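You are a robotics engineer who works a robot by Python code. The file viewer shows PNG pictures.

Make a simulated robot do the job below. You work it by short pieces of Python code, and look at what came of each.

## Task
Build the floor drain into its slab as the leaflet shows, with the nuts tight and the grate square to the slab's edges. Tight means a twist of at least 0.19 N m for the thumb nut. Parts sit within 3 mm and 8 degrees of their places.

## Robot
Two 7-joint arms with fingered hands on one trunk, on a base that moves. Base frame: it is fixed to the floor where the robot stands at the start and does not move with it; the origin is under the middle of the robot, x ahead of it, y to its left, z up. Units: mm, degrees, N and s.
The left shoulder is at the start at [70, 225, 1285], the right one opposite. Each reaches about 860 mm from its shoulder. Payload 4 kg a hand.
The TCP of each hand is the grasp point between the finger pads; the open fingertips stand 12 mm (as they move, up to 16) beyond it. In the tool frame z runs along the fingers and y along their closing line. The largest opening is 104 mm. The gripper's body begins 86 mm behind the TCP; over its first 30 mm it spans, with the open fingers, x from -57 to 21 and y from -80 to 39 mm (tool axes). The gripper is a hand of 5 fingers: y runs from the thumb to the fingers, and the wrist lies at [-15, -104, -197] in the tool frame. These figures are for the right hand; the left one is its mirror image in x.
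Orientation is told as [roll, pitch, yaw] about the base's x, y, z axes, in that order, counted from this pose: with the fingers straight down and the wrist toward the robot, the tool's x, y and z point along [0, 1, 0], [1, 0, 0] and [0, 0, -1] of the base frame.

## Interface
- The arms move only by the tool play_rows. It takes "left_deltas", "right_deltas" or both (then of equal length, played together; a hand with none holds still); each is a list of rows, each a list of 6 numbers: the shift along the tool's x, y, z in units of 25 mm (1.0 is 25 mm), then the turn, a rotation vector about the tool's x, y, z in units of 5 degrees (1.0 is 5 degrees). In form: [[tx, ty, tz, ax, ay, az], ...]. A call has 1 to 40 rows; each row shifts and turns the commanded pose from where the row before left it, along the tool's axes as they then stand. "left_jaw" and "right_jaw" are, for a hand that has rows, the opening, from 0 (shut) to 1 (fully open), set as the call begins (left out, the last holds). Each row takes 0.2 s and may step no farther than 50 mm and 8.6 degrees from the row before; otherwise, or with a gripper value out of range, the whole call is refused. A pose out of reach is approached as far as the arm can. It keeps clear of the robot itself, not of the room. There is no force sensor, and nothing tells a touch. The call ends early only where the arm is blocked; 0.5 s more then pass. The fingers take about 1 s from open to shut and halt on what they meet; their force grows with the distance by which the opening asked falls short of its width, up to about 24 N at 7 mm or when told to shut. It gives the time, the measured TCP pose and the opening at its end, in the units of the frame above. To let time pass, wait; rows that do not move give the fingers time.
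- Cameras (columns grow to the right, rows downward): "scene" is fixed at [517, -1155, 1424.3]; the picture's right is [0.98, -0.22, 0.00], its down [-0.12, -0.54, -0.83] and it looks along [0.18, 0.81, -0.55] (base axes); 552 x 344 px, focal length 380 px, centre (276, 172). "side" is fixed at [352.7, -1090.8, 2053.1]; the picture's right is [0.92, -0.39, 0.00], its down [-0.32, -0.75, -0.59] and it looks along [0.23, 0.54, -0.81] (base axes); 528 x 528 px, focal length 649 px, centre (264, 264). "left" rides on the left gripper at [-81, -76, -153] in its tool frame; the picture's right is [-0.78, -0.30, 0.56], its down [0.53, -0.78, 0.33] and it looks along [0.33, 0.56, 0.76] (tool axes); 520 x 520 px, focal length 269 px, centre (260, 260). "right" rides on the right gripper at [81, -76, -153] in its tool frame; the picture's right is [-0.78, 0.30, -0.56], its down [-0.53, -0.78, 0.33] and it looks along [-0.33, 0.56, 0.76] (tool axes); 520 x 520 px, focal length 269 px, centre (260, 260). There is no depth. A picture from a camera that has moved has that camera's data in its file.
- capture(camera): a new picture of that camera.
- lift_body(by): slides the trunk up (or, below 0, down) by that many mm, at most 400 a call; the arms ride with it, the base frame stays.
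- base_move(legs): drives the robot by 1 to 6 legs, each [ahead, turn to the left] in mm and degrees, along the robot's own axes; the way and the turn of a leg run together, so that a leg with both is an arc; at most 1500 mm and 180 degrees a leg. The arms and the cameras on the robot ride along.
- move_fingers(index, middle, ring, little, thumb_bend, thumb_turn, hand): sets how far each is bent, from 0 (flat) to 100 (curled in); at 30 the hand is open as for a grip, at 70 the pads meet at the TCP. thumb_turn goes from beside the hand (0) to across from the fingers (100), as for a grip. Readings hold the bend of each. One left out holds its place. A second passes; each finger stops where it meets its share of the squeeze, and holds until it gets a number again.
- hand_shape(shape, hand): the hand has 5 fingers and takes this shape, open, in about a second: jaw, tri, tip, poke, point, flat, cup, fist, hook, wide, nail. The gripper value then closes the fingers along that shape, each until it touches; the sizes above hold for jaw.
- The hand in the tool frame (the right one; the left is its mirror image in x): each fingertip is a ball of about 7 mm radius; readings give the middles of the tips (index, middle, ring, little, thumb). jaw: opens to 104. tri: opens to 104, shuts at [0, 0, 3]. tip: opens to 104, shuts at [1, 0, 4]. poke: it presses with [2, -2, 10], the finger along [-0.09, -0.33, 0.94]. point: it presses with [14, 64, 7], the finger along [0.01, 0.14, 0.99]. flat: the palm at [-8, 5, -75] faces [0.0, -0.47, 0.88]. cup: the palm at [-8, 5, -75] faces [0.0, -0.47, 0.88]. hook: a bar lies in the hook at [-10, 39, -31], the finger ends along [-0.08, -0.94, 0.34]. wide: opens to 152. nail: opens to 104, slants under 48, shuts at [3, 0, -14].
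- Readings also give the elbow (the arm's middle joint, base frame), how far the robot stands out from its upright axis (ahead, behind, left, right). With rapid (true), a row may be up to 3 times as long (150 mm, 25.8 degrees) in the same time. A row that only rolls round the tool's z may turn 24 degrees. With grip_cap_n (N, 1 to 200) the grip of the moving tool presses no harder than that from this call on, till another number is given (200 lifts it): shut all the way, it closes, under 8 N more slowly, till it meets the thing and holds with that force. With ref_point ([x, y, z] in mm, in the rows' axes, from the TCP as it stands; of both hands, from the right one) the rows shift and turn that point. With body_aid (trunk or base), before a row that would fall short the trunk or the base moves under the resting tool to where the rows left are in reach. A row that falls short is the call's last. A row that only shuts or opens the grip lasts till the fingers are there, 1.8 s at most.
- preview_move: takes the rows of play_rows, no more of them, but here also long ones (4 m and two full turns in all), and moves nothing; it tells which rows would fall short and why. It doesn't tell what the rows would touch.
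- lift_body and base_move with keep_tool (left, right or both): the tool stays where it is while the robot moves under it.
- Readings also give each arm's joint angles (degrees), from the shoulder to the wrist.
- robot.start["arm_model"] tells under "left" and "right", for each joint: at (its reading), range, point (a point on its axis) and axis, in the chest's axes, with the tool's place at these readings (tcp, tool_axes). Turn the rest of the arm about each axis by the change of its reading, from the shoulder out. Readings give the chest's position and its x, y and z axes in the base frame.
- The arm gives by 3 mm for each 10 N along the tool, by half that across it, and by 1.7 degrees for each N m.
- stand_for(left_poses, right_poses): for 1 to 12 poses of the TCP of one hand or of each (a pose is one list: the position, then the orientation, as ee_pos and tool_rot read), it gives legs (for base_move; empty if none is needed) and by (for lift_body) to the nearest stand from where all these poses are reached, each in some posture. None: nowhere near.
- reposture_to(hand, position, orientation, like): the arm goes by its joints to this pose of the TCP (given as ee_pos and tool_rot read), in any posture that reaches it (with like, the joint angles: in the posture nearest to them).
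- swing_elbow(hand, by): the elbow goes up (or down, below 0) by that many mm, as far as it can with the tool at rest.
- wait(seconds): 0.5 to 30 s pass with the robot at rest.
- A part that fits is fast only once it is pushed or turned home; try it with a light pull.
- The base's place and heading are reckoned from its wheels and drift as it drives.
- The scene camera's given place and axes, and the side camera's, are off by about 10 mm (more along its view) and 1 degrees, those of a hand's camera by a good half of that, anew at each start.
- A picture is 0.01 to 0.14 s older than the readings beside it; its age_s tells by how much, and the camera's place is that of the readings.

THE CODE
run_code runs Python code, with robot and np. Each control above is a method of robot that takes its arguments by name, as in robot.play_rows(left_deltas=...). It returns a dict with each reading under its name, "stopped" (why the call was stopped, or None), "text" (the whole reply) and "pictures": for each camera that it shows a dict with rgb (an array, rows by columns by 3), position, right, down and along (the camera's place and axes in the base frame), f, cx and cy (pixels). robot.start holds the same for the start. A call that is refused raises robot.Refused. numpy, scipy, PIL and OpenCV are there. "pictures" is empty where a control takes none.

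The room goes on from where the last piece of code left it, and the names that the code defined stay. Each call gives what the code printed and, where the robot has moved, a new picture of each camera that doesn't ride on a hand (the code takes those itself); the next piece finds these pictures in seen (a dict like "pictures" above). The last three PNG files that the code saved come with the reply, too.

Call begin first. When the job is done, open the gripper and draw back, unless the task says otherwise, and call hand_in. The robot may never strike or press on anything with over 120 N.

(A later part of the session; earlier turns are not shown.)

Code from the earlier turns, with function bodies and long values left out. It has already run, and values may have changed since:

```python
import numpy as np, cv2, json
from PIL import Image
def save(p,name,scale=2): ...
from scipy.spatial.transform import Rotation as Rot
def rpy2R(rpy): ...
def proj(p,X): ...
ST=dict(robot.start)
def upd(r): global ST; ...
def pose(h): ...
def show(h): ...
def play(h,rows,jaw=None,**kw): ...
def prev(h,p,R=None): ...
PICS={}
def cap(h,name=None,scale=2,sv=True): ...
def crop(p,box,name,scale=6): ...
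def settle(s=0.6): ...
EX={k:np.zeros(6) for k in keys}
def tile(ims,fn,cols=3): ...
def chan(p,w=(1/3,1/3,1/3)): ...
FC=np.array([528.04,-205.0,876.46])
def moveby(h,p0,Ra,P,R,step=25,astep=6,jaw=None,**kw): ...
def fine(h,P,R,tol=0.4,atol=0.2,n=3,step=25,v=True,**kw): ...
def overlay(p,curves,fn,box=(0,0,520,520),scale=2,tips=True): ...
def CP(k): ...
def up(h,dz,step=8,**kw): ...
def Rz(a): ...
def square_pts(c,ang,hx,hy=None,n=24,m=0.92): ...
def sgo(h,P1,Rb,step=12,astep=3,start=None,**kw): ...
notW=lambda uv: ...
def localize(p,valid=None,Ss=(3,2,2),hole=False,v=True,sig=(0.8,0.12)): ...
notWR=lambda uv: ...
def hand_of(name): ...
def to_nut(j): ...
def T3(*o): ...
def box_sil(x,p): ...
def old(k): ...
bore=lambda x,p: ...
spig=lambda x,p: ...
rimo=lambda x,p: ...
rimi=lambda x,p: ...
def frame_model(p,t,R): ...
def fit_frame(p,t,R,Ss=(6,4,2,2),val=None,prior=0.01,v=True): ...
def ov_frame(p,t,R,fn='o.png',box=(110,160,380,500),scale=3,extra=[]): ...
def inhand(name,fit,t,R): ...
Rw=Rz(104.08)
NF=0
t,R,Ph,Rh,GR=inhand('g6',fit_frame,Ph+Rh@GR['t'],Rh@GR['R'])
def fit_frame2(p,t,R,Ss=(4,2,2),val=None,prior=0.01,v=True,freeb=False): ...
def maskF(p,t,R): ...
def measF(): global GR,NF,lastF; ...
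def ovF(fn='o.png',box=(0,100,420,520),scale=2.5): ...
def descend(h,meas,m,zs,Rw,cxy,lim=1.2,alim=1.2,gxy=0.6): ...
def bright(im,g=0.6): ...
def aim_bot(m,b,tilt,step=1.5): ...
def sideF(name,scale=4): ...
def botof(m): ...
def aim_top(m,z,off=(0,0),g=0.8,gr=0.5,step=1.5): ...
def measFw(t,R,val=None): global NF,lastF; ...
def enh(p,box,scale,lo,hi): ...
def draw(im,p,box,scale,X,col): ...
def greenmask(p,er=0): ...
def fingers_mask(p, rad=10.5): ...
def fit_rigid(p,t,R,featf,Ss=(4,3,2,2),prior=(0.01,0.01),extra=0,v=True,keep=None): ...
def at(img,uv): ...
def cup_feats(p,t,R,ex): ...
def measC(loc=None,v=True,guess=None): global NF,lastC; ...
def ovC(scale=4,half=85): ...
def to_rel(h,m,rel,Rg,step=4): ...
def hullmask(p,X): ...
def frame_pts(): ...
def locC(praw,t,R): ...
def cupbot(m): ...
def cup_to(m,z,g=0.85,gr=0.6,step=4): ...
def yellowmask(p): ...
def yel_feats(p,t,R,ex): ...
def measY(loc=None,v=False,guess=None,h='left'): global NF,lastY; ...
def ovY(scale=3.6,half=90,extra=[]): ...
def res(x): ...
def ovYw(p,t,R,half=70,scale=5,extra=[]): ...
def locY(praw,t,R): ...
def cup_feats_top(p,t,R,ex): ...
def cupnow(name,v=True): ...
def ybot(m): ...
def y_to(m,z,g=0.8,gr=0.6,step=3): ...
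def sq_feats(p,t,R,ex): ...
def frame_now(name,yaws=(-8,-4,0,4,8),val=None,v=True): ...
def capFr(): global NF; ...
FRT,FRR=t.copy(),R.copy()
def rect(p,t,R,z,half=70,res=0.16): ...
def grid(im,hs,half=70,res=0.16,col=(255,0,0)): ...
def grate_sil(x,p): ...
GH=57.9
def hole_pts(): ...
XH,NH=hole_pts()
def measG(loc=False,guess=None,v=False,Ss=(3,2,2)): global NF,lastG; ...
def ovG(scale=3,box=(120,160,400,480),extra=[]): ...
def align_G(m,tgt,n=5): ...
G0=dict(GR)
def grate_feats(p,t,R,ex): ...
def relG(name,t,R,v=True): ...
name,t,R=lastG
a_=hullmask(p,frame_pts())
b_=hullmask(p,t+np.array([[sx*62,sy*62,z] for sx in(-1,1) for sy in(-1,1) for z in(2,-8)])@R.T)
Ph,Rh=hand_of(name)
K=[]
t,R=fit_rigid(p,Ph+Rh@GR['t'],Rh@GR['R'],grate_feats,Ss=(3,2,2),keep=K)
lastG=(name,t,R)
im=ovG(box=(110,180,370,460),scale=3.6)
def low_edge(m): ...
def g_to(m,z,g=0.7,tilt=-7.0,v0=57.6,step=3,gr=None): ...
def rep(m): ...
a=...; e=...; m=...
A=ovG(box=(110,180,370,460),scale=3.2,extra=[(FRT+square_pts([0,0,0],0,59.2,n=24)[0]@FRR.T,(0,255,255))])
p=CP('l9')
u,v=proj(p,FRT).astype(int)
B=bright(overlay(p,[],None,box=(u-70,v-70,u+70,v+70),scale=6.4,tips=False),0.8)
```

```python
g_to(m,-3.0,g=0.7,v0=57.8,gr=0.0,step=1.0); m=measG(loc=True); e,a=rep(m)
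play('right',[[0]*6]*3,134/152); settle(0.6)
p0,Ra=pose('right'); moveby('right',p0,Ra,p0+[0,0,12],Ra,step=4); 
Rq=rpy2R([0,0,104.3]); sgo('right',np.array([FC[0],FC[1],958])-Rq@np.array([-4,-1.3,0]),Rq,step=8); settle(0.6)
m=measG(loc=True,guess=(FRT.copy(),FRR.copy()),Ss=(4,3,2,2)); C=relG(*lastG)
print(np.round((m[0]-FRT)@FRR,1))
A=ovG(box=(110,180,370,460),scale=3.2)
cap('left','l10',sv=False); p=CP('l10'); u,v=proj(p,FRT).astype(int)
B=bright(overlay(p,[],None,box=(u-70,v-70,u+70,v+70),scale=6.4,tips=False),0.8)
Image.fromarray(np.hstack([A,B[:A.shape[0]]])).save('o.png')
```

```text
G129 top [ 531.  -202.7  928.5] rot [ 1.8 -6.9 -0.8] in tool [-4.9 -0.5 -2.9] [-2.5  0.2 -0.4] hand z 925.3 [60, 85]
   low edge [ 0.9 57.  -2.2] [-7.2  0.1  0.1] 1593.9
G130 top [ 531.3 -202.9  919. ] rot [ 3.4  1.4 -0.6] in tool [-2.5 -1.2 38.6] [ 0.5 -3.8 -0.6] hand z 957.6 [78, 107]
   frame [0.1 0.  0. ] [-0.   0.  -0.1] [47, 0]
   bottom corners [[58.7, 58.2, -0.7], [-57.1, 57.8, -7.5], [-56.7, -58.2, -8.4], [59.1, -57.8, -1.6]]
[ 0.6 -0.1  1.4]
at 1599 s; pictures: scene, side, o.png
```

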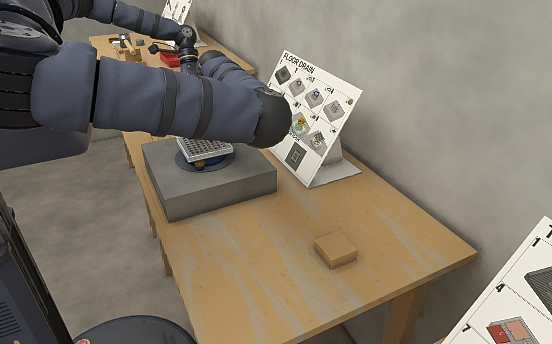

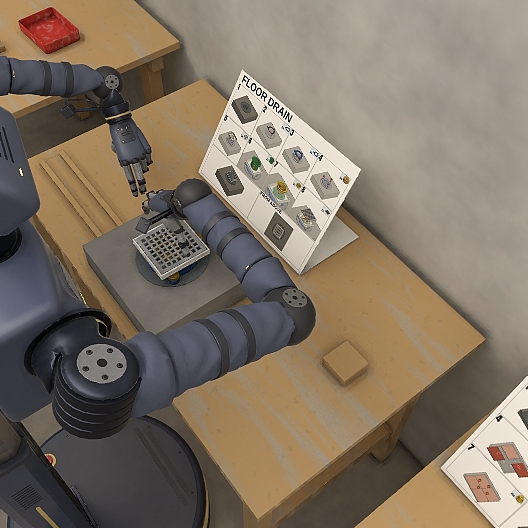

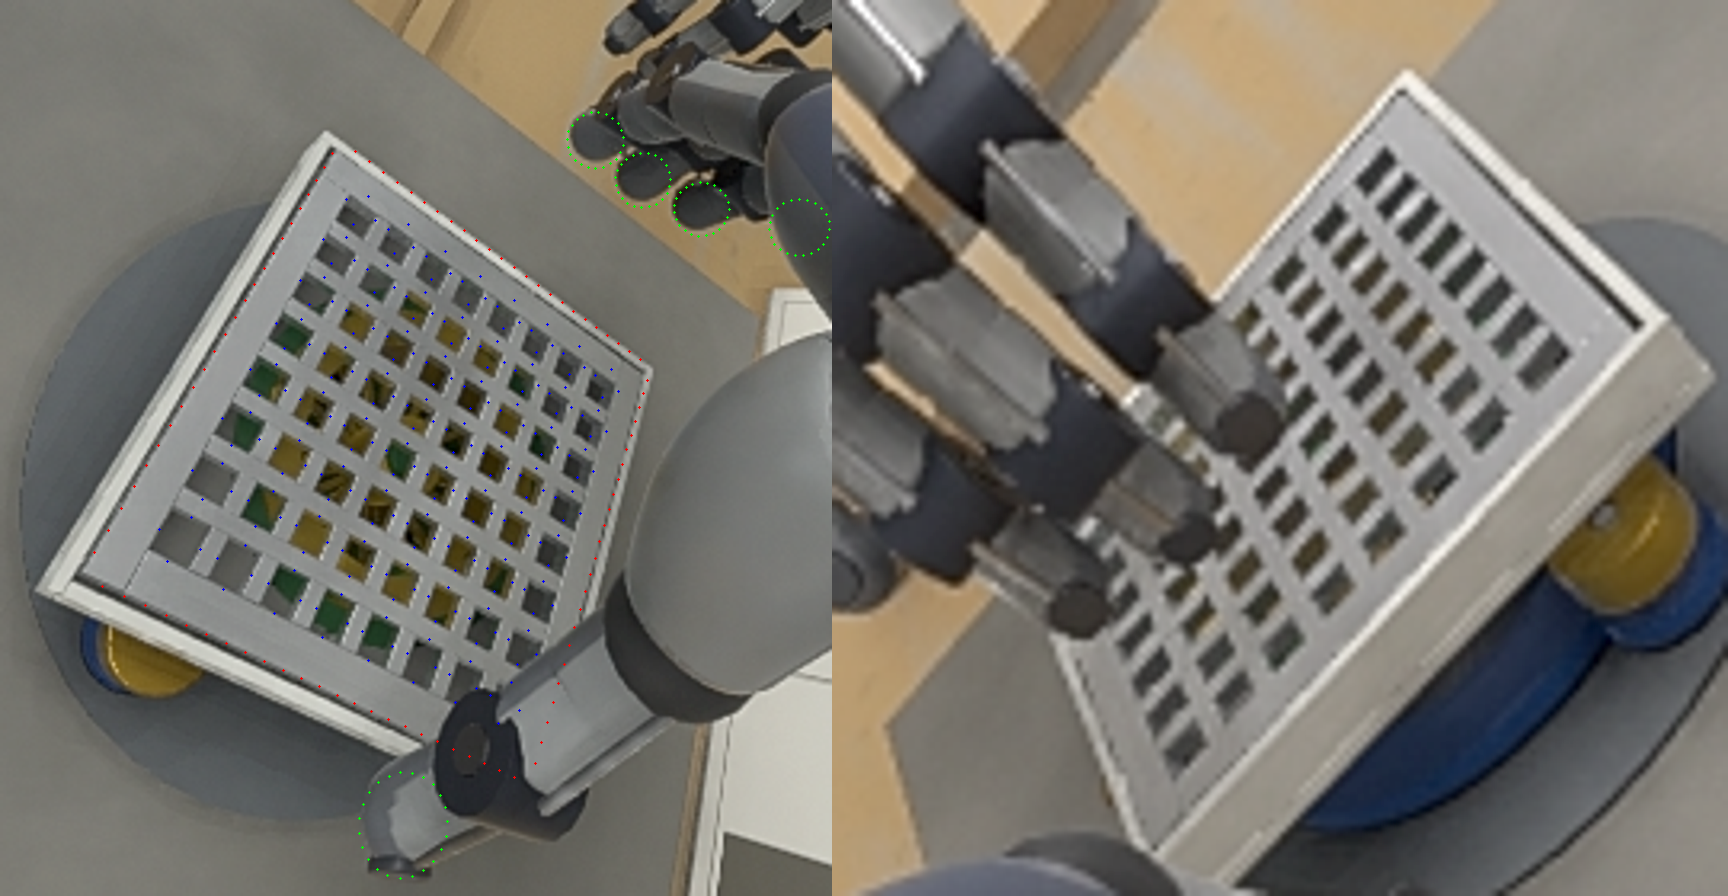

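```python
def grate_holes(p,t,R,ex): return grate_feats(p,t,R,ex)[1:]
def checkG(name,v=True):
    p=CP(name); K=[]; t,R=fit_rigid(p,FRT,FRR,grate_holes,Ss=(2,1.5,1.5),keep=K,v=False)
    tf,Rf=frame_now(name,yaws=(-1,),v=False)
    print(name,'grate-frame',np.round((t-tf)@Rf,1),np.round(np.degrees(Rot.from_matrix(Rf.T@R).as_rotvec()),2),'| grate vs slab',np.round(t-[FC[0],FC[1],0],1),np.round(np.degrees(Rot.from_matrix(R@Rw.T).as_rotvec()),2),'| frame',np.round(tf-[FC[0],FC[1],0],1),np.round(np.degrees(Rot.from_matrix(Rf@Rw.T).as_rotvec()),2),len(K[0]))
    return t,R
t,R=checkG(lastG[0]); lastG=(lastG[0],t,R)
A=rect(CP(lastG[0]),FRT,FRR,0.2); 
a_=hullmask(CP('l10'),frame_pts()); EX['l10']=localize(PICS['l10'],valid=lambda uv: notW(uv)&~a_(uv)); 
B=rect(CP('l10'),FRT,FRR,0.2); tile([grid(A,[58,49.05]),grid(B,[58,49.05])],'o.png',2)
```

```text
G130 grate-frame [ 0.4 -0.3  0.3] [-0.1 -0.1 -0.5] | grate vs slab [  0.5   1.1 918. ] [ 0.1 -0.  -1.4] | frame [  0.3   0.6 917.8] [ 0.   0.  -0.9] 114
 loc [0.23, 1.08, -0.71, -0.09, -0.05, 0.0] 0.04 [15, 17, 24]
at 1599 s; pictures: o.png
```

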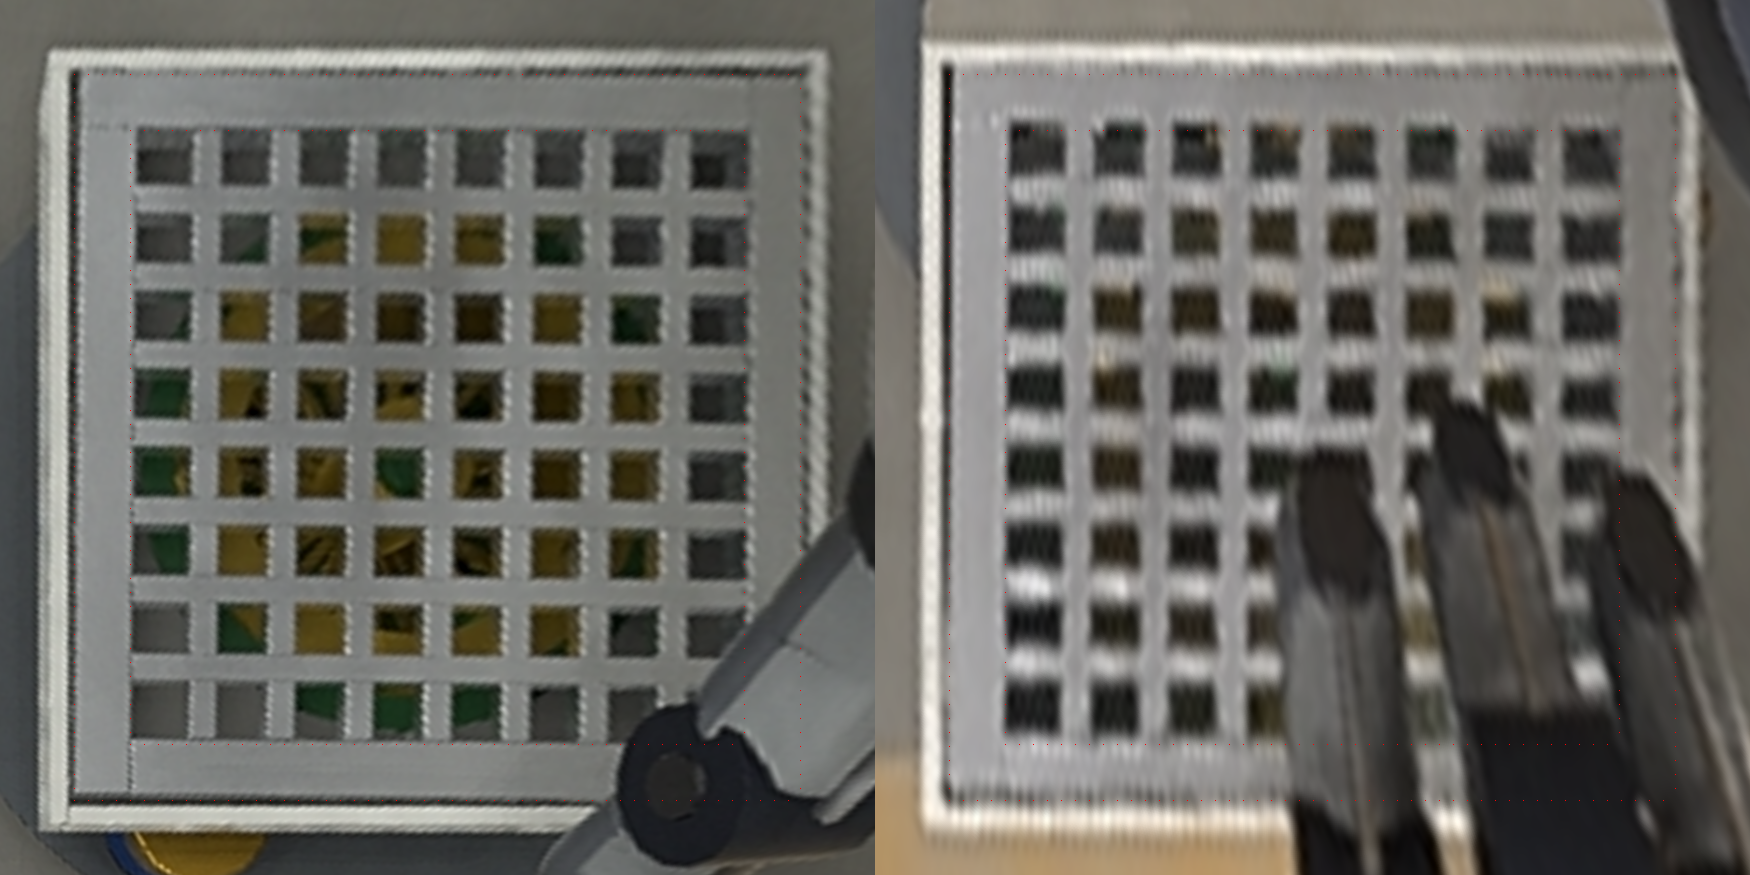

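```python
play('right',[[0]*6]*2,0.93); 
Rq=rpy2R([0,0,103.4]); Pq=np.array([FC[0]+0.2,FC[1]+0.5,909.5])-Rq@np.array([-4,-1.0,0])
fine('right',Pq,Rq,n=2,step=10)
play('right',[[0]*6]*2,131/152); settle(0.5)
play('right',[[0]*6],0.0,grip_cap_n=4); settle(0.8); show('right')
def gyaw():
    nm=capFr(); t,R=checkG(nm); return t,R,np.degrees(Rot.from_matrix(R@Rw.T).as_rotvec())[2]
t,R,e=gyaw()
for i in range(2):
    if abs(e)<0.4: break
    p0,Ra=pose('right'); D=Rz(-e*1.1); moveby('right',p0,Ra,t+D@(p0-t),D@Ra,step=2,astep=0.6); settle(0.6); t,R,e=gyaw()
play('right',[[0]*6]*3,0.93); up('right',48,step=8); settle(0.7); t,R,e=gyaw(); lastG=('F%d'%NF,t,R)
Image.fromarray(ovG(box=(110,180,370,460),scale=3.2)).save('o.png')
```

```text
err [-0.54, 0.23, 0.05] [0.08, -0.08, -0.13]
err [2.47, 0.97, 0.16] [0.2, -0.09, -0.3]
right pos [524.3, -203.3, 910.5] rot [0.1, 0.1, 103.7] w 119.5 q [65.7, 5.1, -93.3, 91.5, 67.6, -48.6, -3.1] t 1606.1
F131 grate-frame [0.5 0.1 2.5] [-0.8  1.6 -0.7] | grate vs slab [  0.4   0.8 917.8] [ 0.1 -0.1 -1.4] | frame [  0.6   0.4 915.3] [ 1.5  1.  -0.7] 80
F132 grate-frame [ 0.5 -0.3  0.3] [-0.1  0.  -0.5] | grate vs slab [  0.3   0.9 917.9] [ 0.1 -0.1 -0.4] | frame [  0.2   0.4 917.6] [0.  0.  0.1] 80
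F133 grate-frame [ 0.5 -0.3 -0. ] [-0.1 -0.4 -0.4] | grate vs slab [  0.4   1.  918.1] [ 0.1 -0.1 -0.3] | frame [  0.2   0.5 918.1] [-0.3 -0.   0.1] 112
at 1611 s; pictures: scene, side, o.png
```

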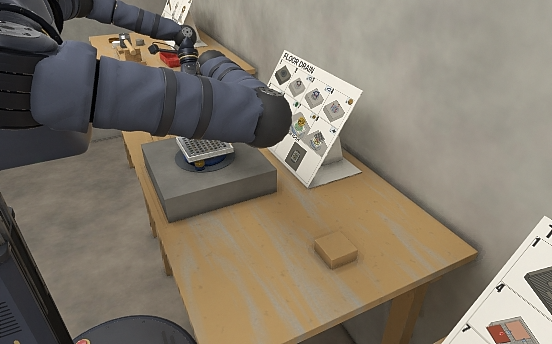

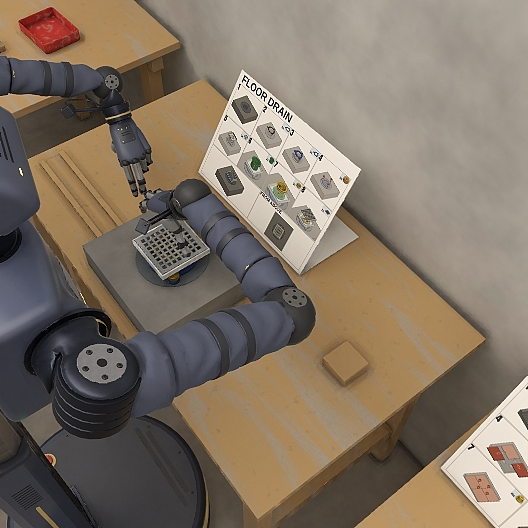

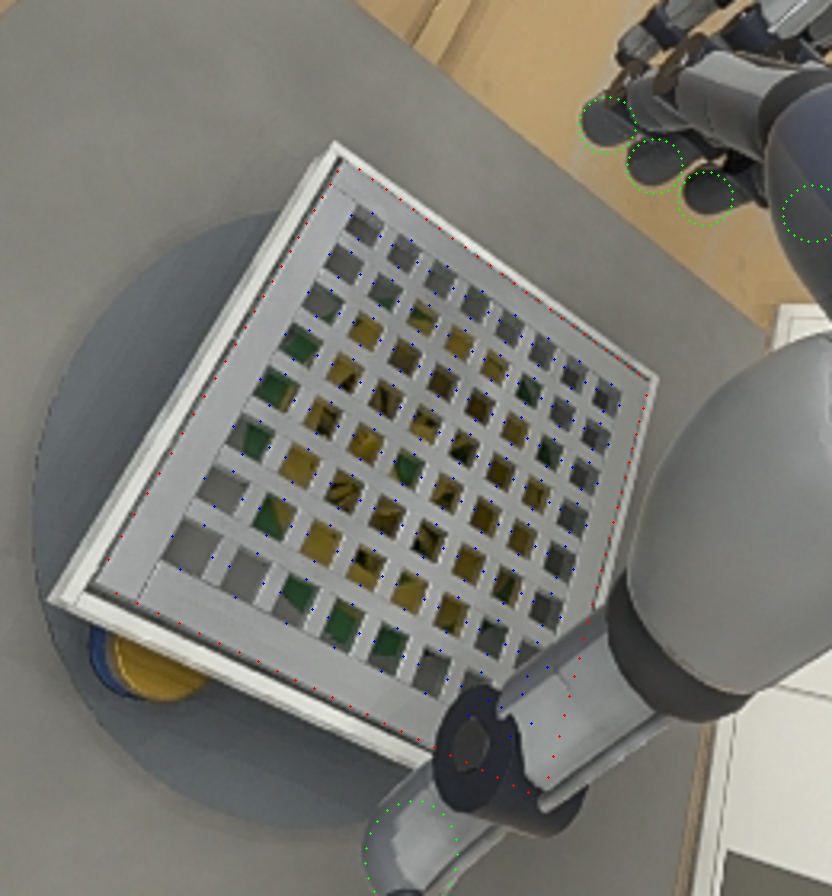

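```python
p0,Ra=pose('right')
r=sgo('right',[p0[0],p0[1]-10,990],Ra,step=15); r=sgo('right',[560,-330,1000],rpy2R([0,0,60]),step=20,astep=5); print(r['stopped'])
upd(robot.hand_shape(shape='jaw',hand='right')); play('right',[[0]*6]*2,1.0,grip_cap_n=200)
r=sgo('right',[600,-300,960],rpy2R([0,0,35]),step=20,astep=5); print(r['stopped']); settle(0.6); cap('right','Z1',sv=False)
r=sgo('right',[590,-440,930],rpy2R([0,0,100]),step=20,astep=5); print(r['stopped']); settle(0.6); cap('right','Z2',sv=False)
cap('left','Z3',sv=False)
save(PICS['Z1'],'z1.png',3)
ims=[]
for k in ('Z2','Z3'):
    p=CP(k); u,v=proj(p,FRT-[0,0,20]).astype(int); ims.append(bright(overlay(p,[],None,box=(u-85,v-85,u+85,v+85),scale=5.5,tips=False),0.8))
tile(ims,'o.png',2)
```

```text
None
None
None
at 1625 s; pictures: scene, side, z1.png, o.png
```

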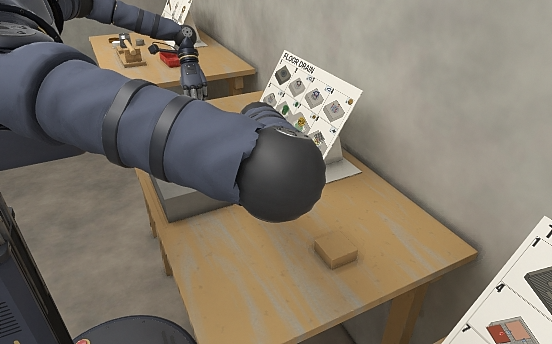

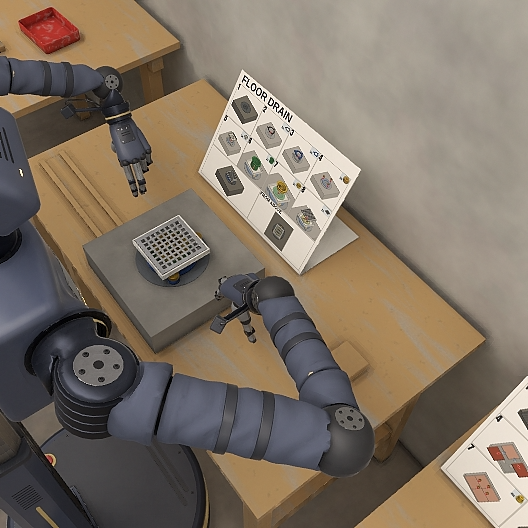

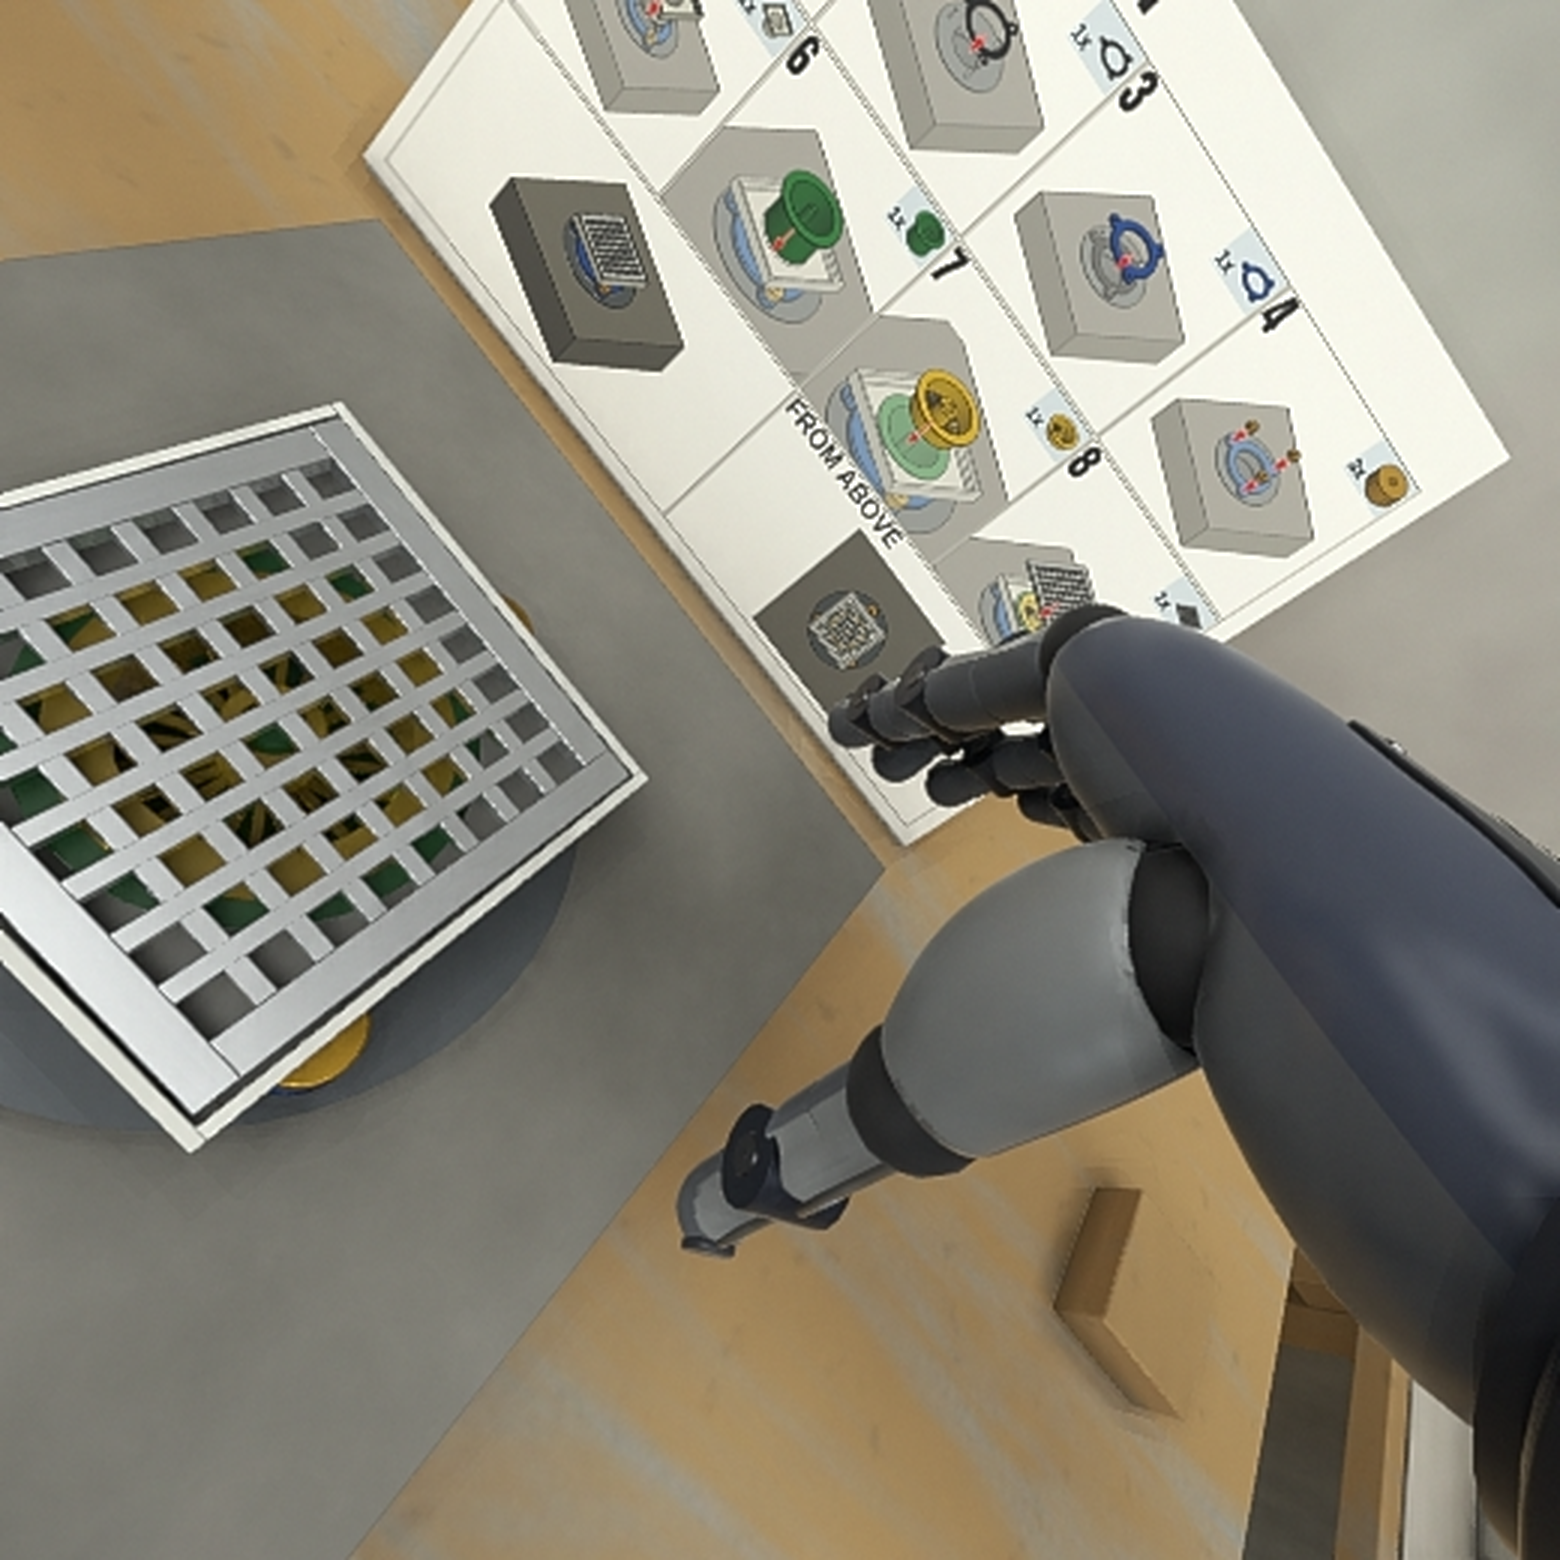

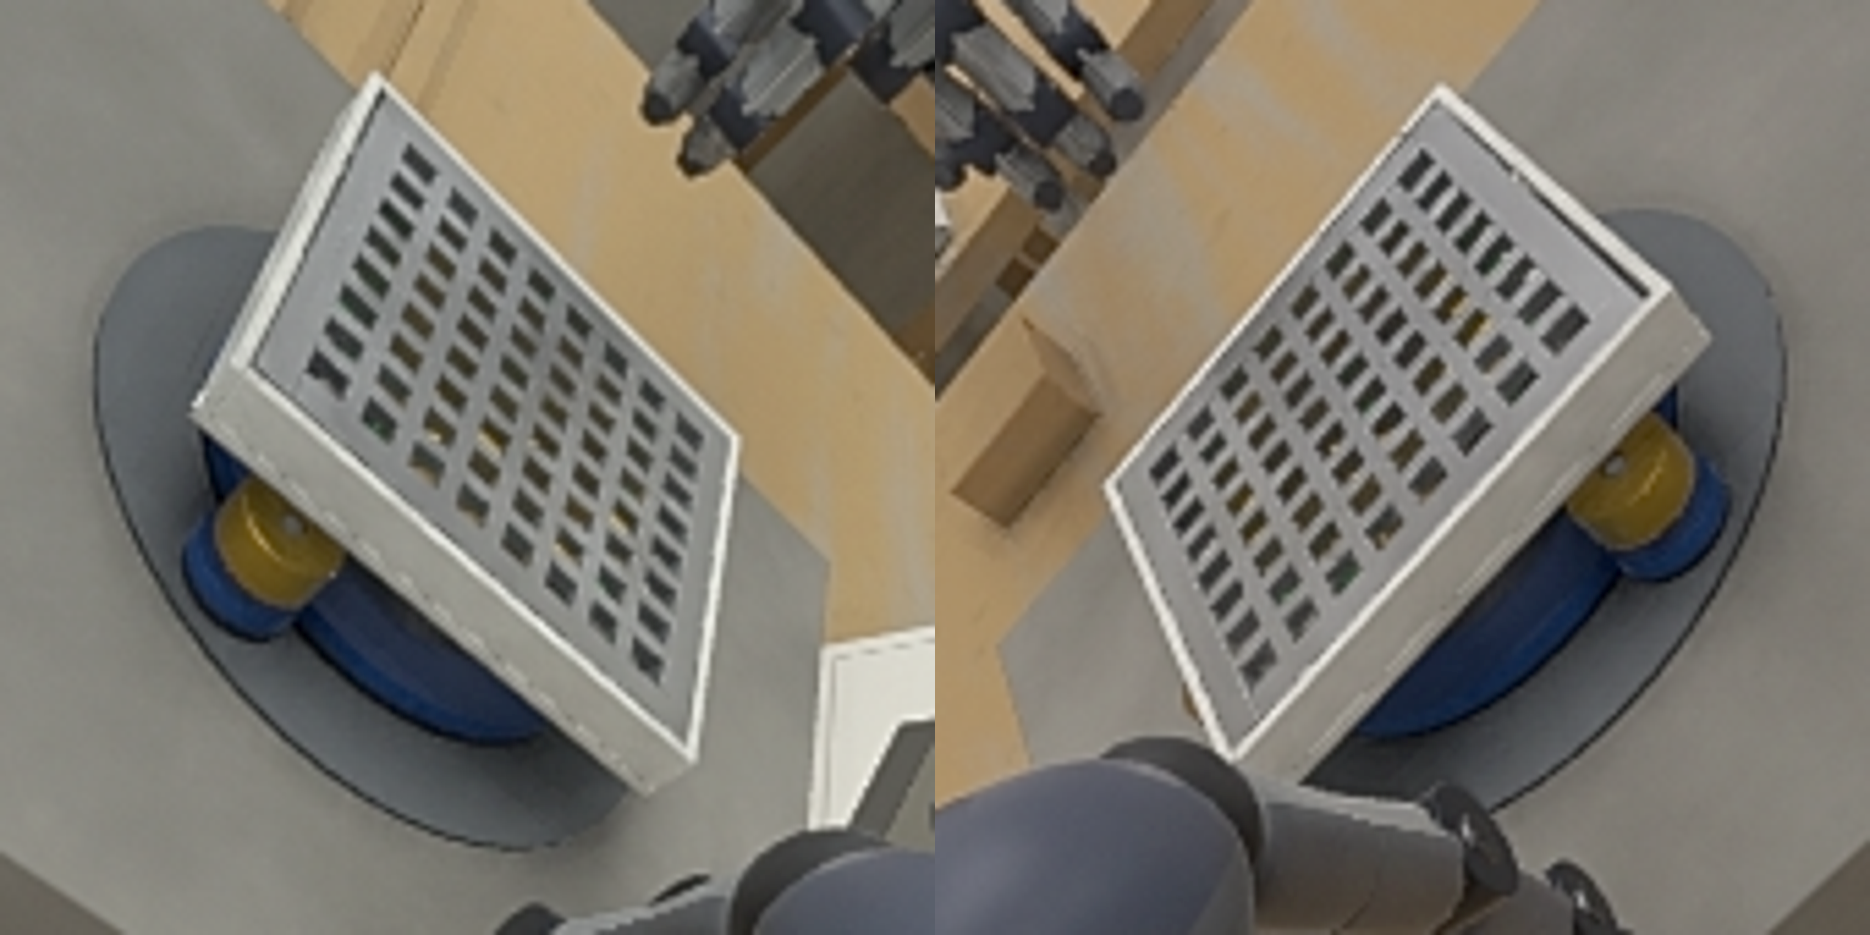

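```python
upd(robot.hand_shape(shape='jaw',hand='left')); play('left',[[0]*6]*2,1.0,grip_cap_n=200)
for h,P_,y in (('left',[470,130,1010],-40),('right',[590,-560,1000],75)):
    if prev(h,P_,rpy2R([0,0,y]))['text'].startswith('every'):
        r=sgo(h,P_,rpy2R([0,0,y]),step=20,astep=5); print(r['stopped'])
settle(2.0); show('left'); show('right')
s=robot.capture(camera='side')['pictures']['side']; crop(s,(70,150,290,370),'s.png',4)
```

```text
every row is in reach
left fingertips at the last pose, as now bent (base frame): [[511.0, 87.0, 1008.0], [523.0, 100.0, 1007.0], [534.0, 112.0, 1011.0], [542.0, 126.0, 1030.0], [425.0, 168.0, 1010.0]]
None
every row is in reach
right fingertips at the last pose, as now bent (base frame): [[599.0, -501.0, 996.0], [616.0, -505.0, 995.0], [632.0, -508.0, 999.0], [646.0, -515.0, 1018.0], [574.0, -616.0, 998.0]]
None
left pos [473.1, 129.1, 1011.2] rot [0.0, 0.3, -40.2] w 99.2 q [71.5, 94.9, -85.3, 89.2, 127.8, -61.0, -73.0] t 1634.2
right pos [589.1, -558.6, 1001.6] rot [0.0, 0.0, 75.0] w 102.2 q [79.6, 76.1, -97.3, 136.4, 75.3, -42.9, 0.2] t 1634.2
at 1634 s; pictures: scene, side, s.png
```

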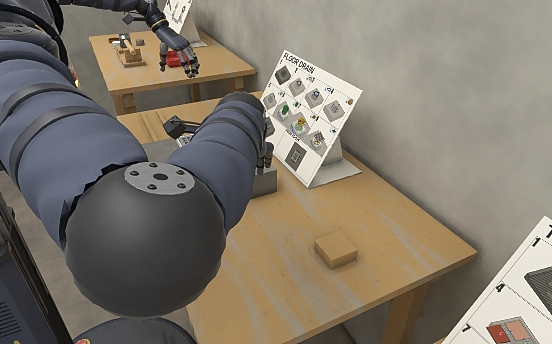

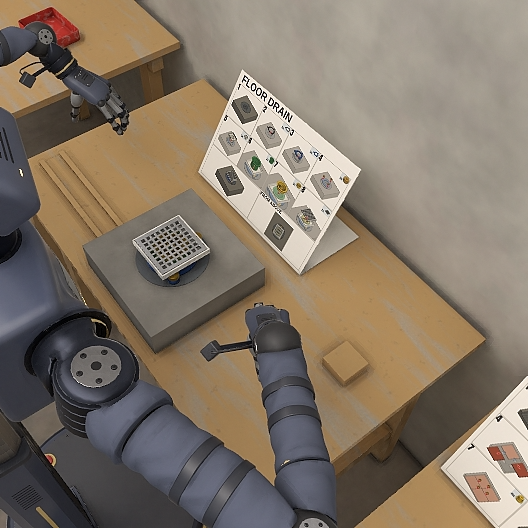

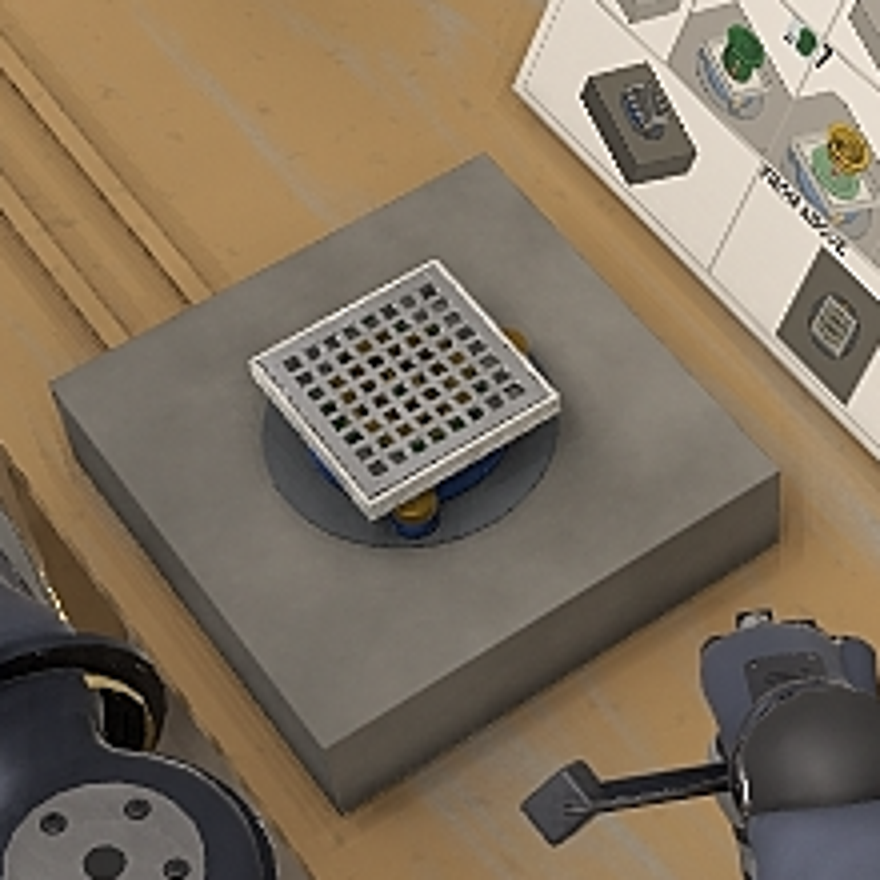

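Request:
hand_in()

```text
Handed in.
```

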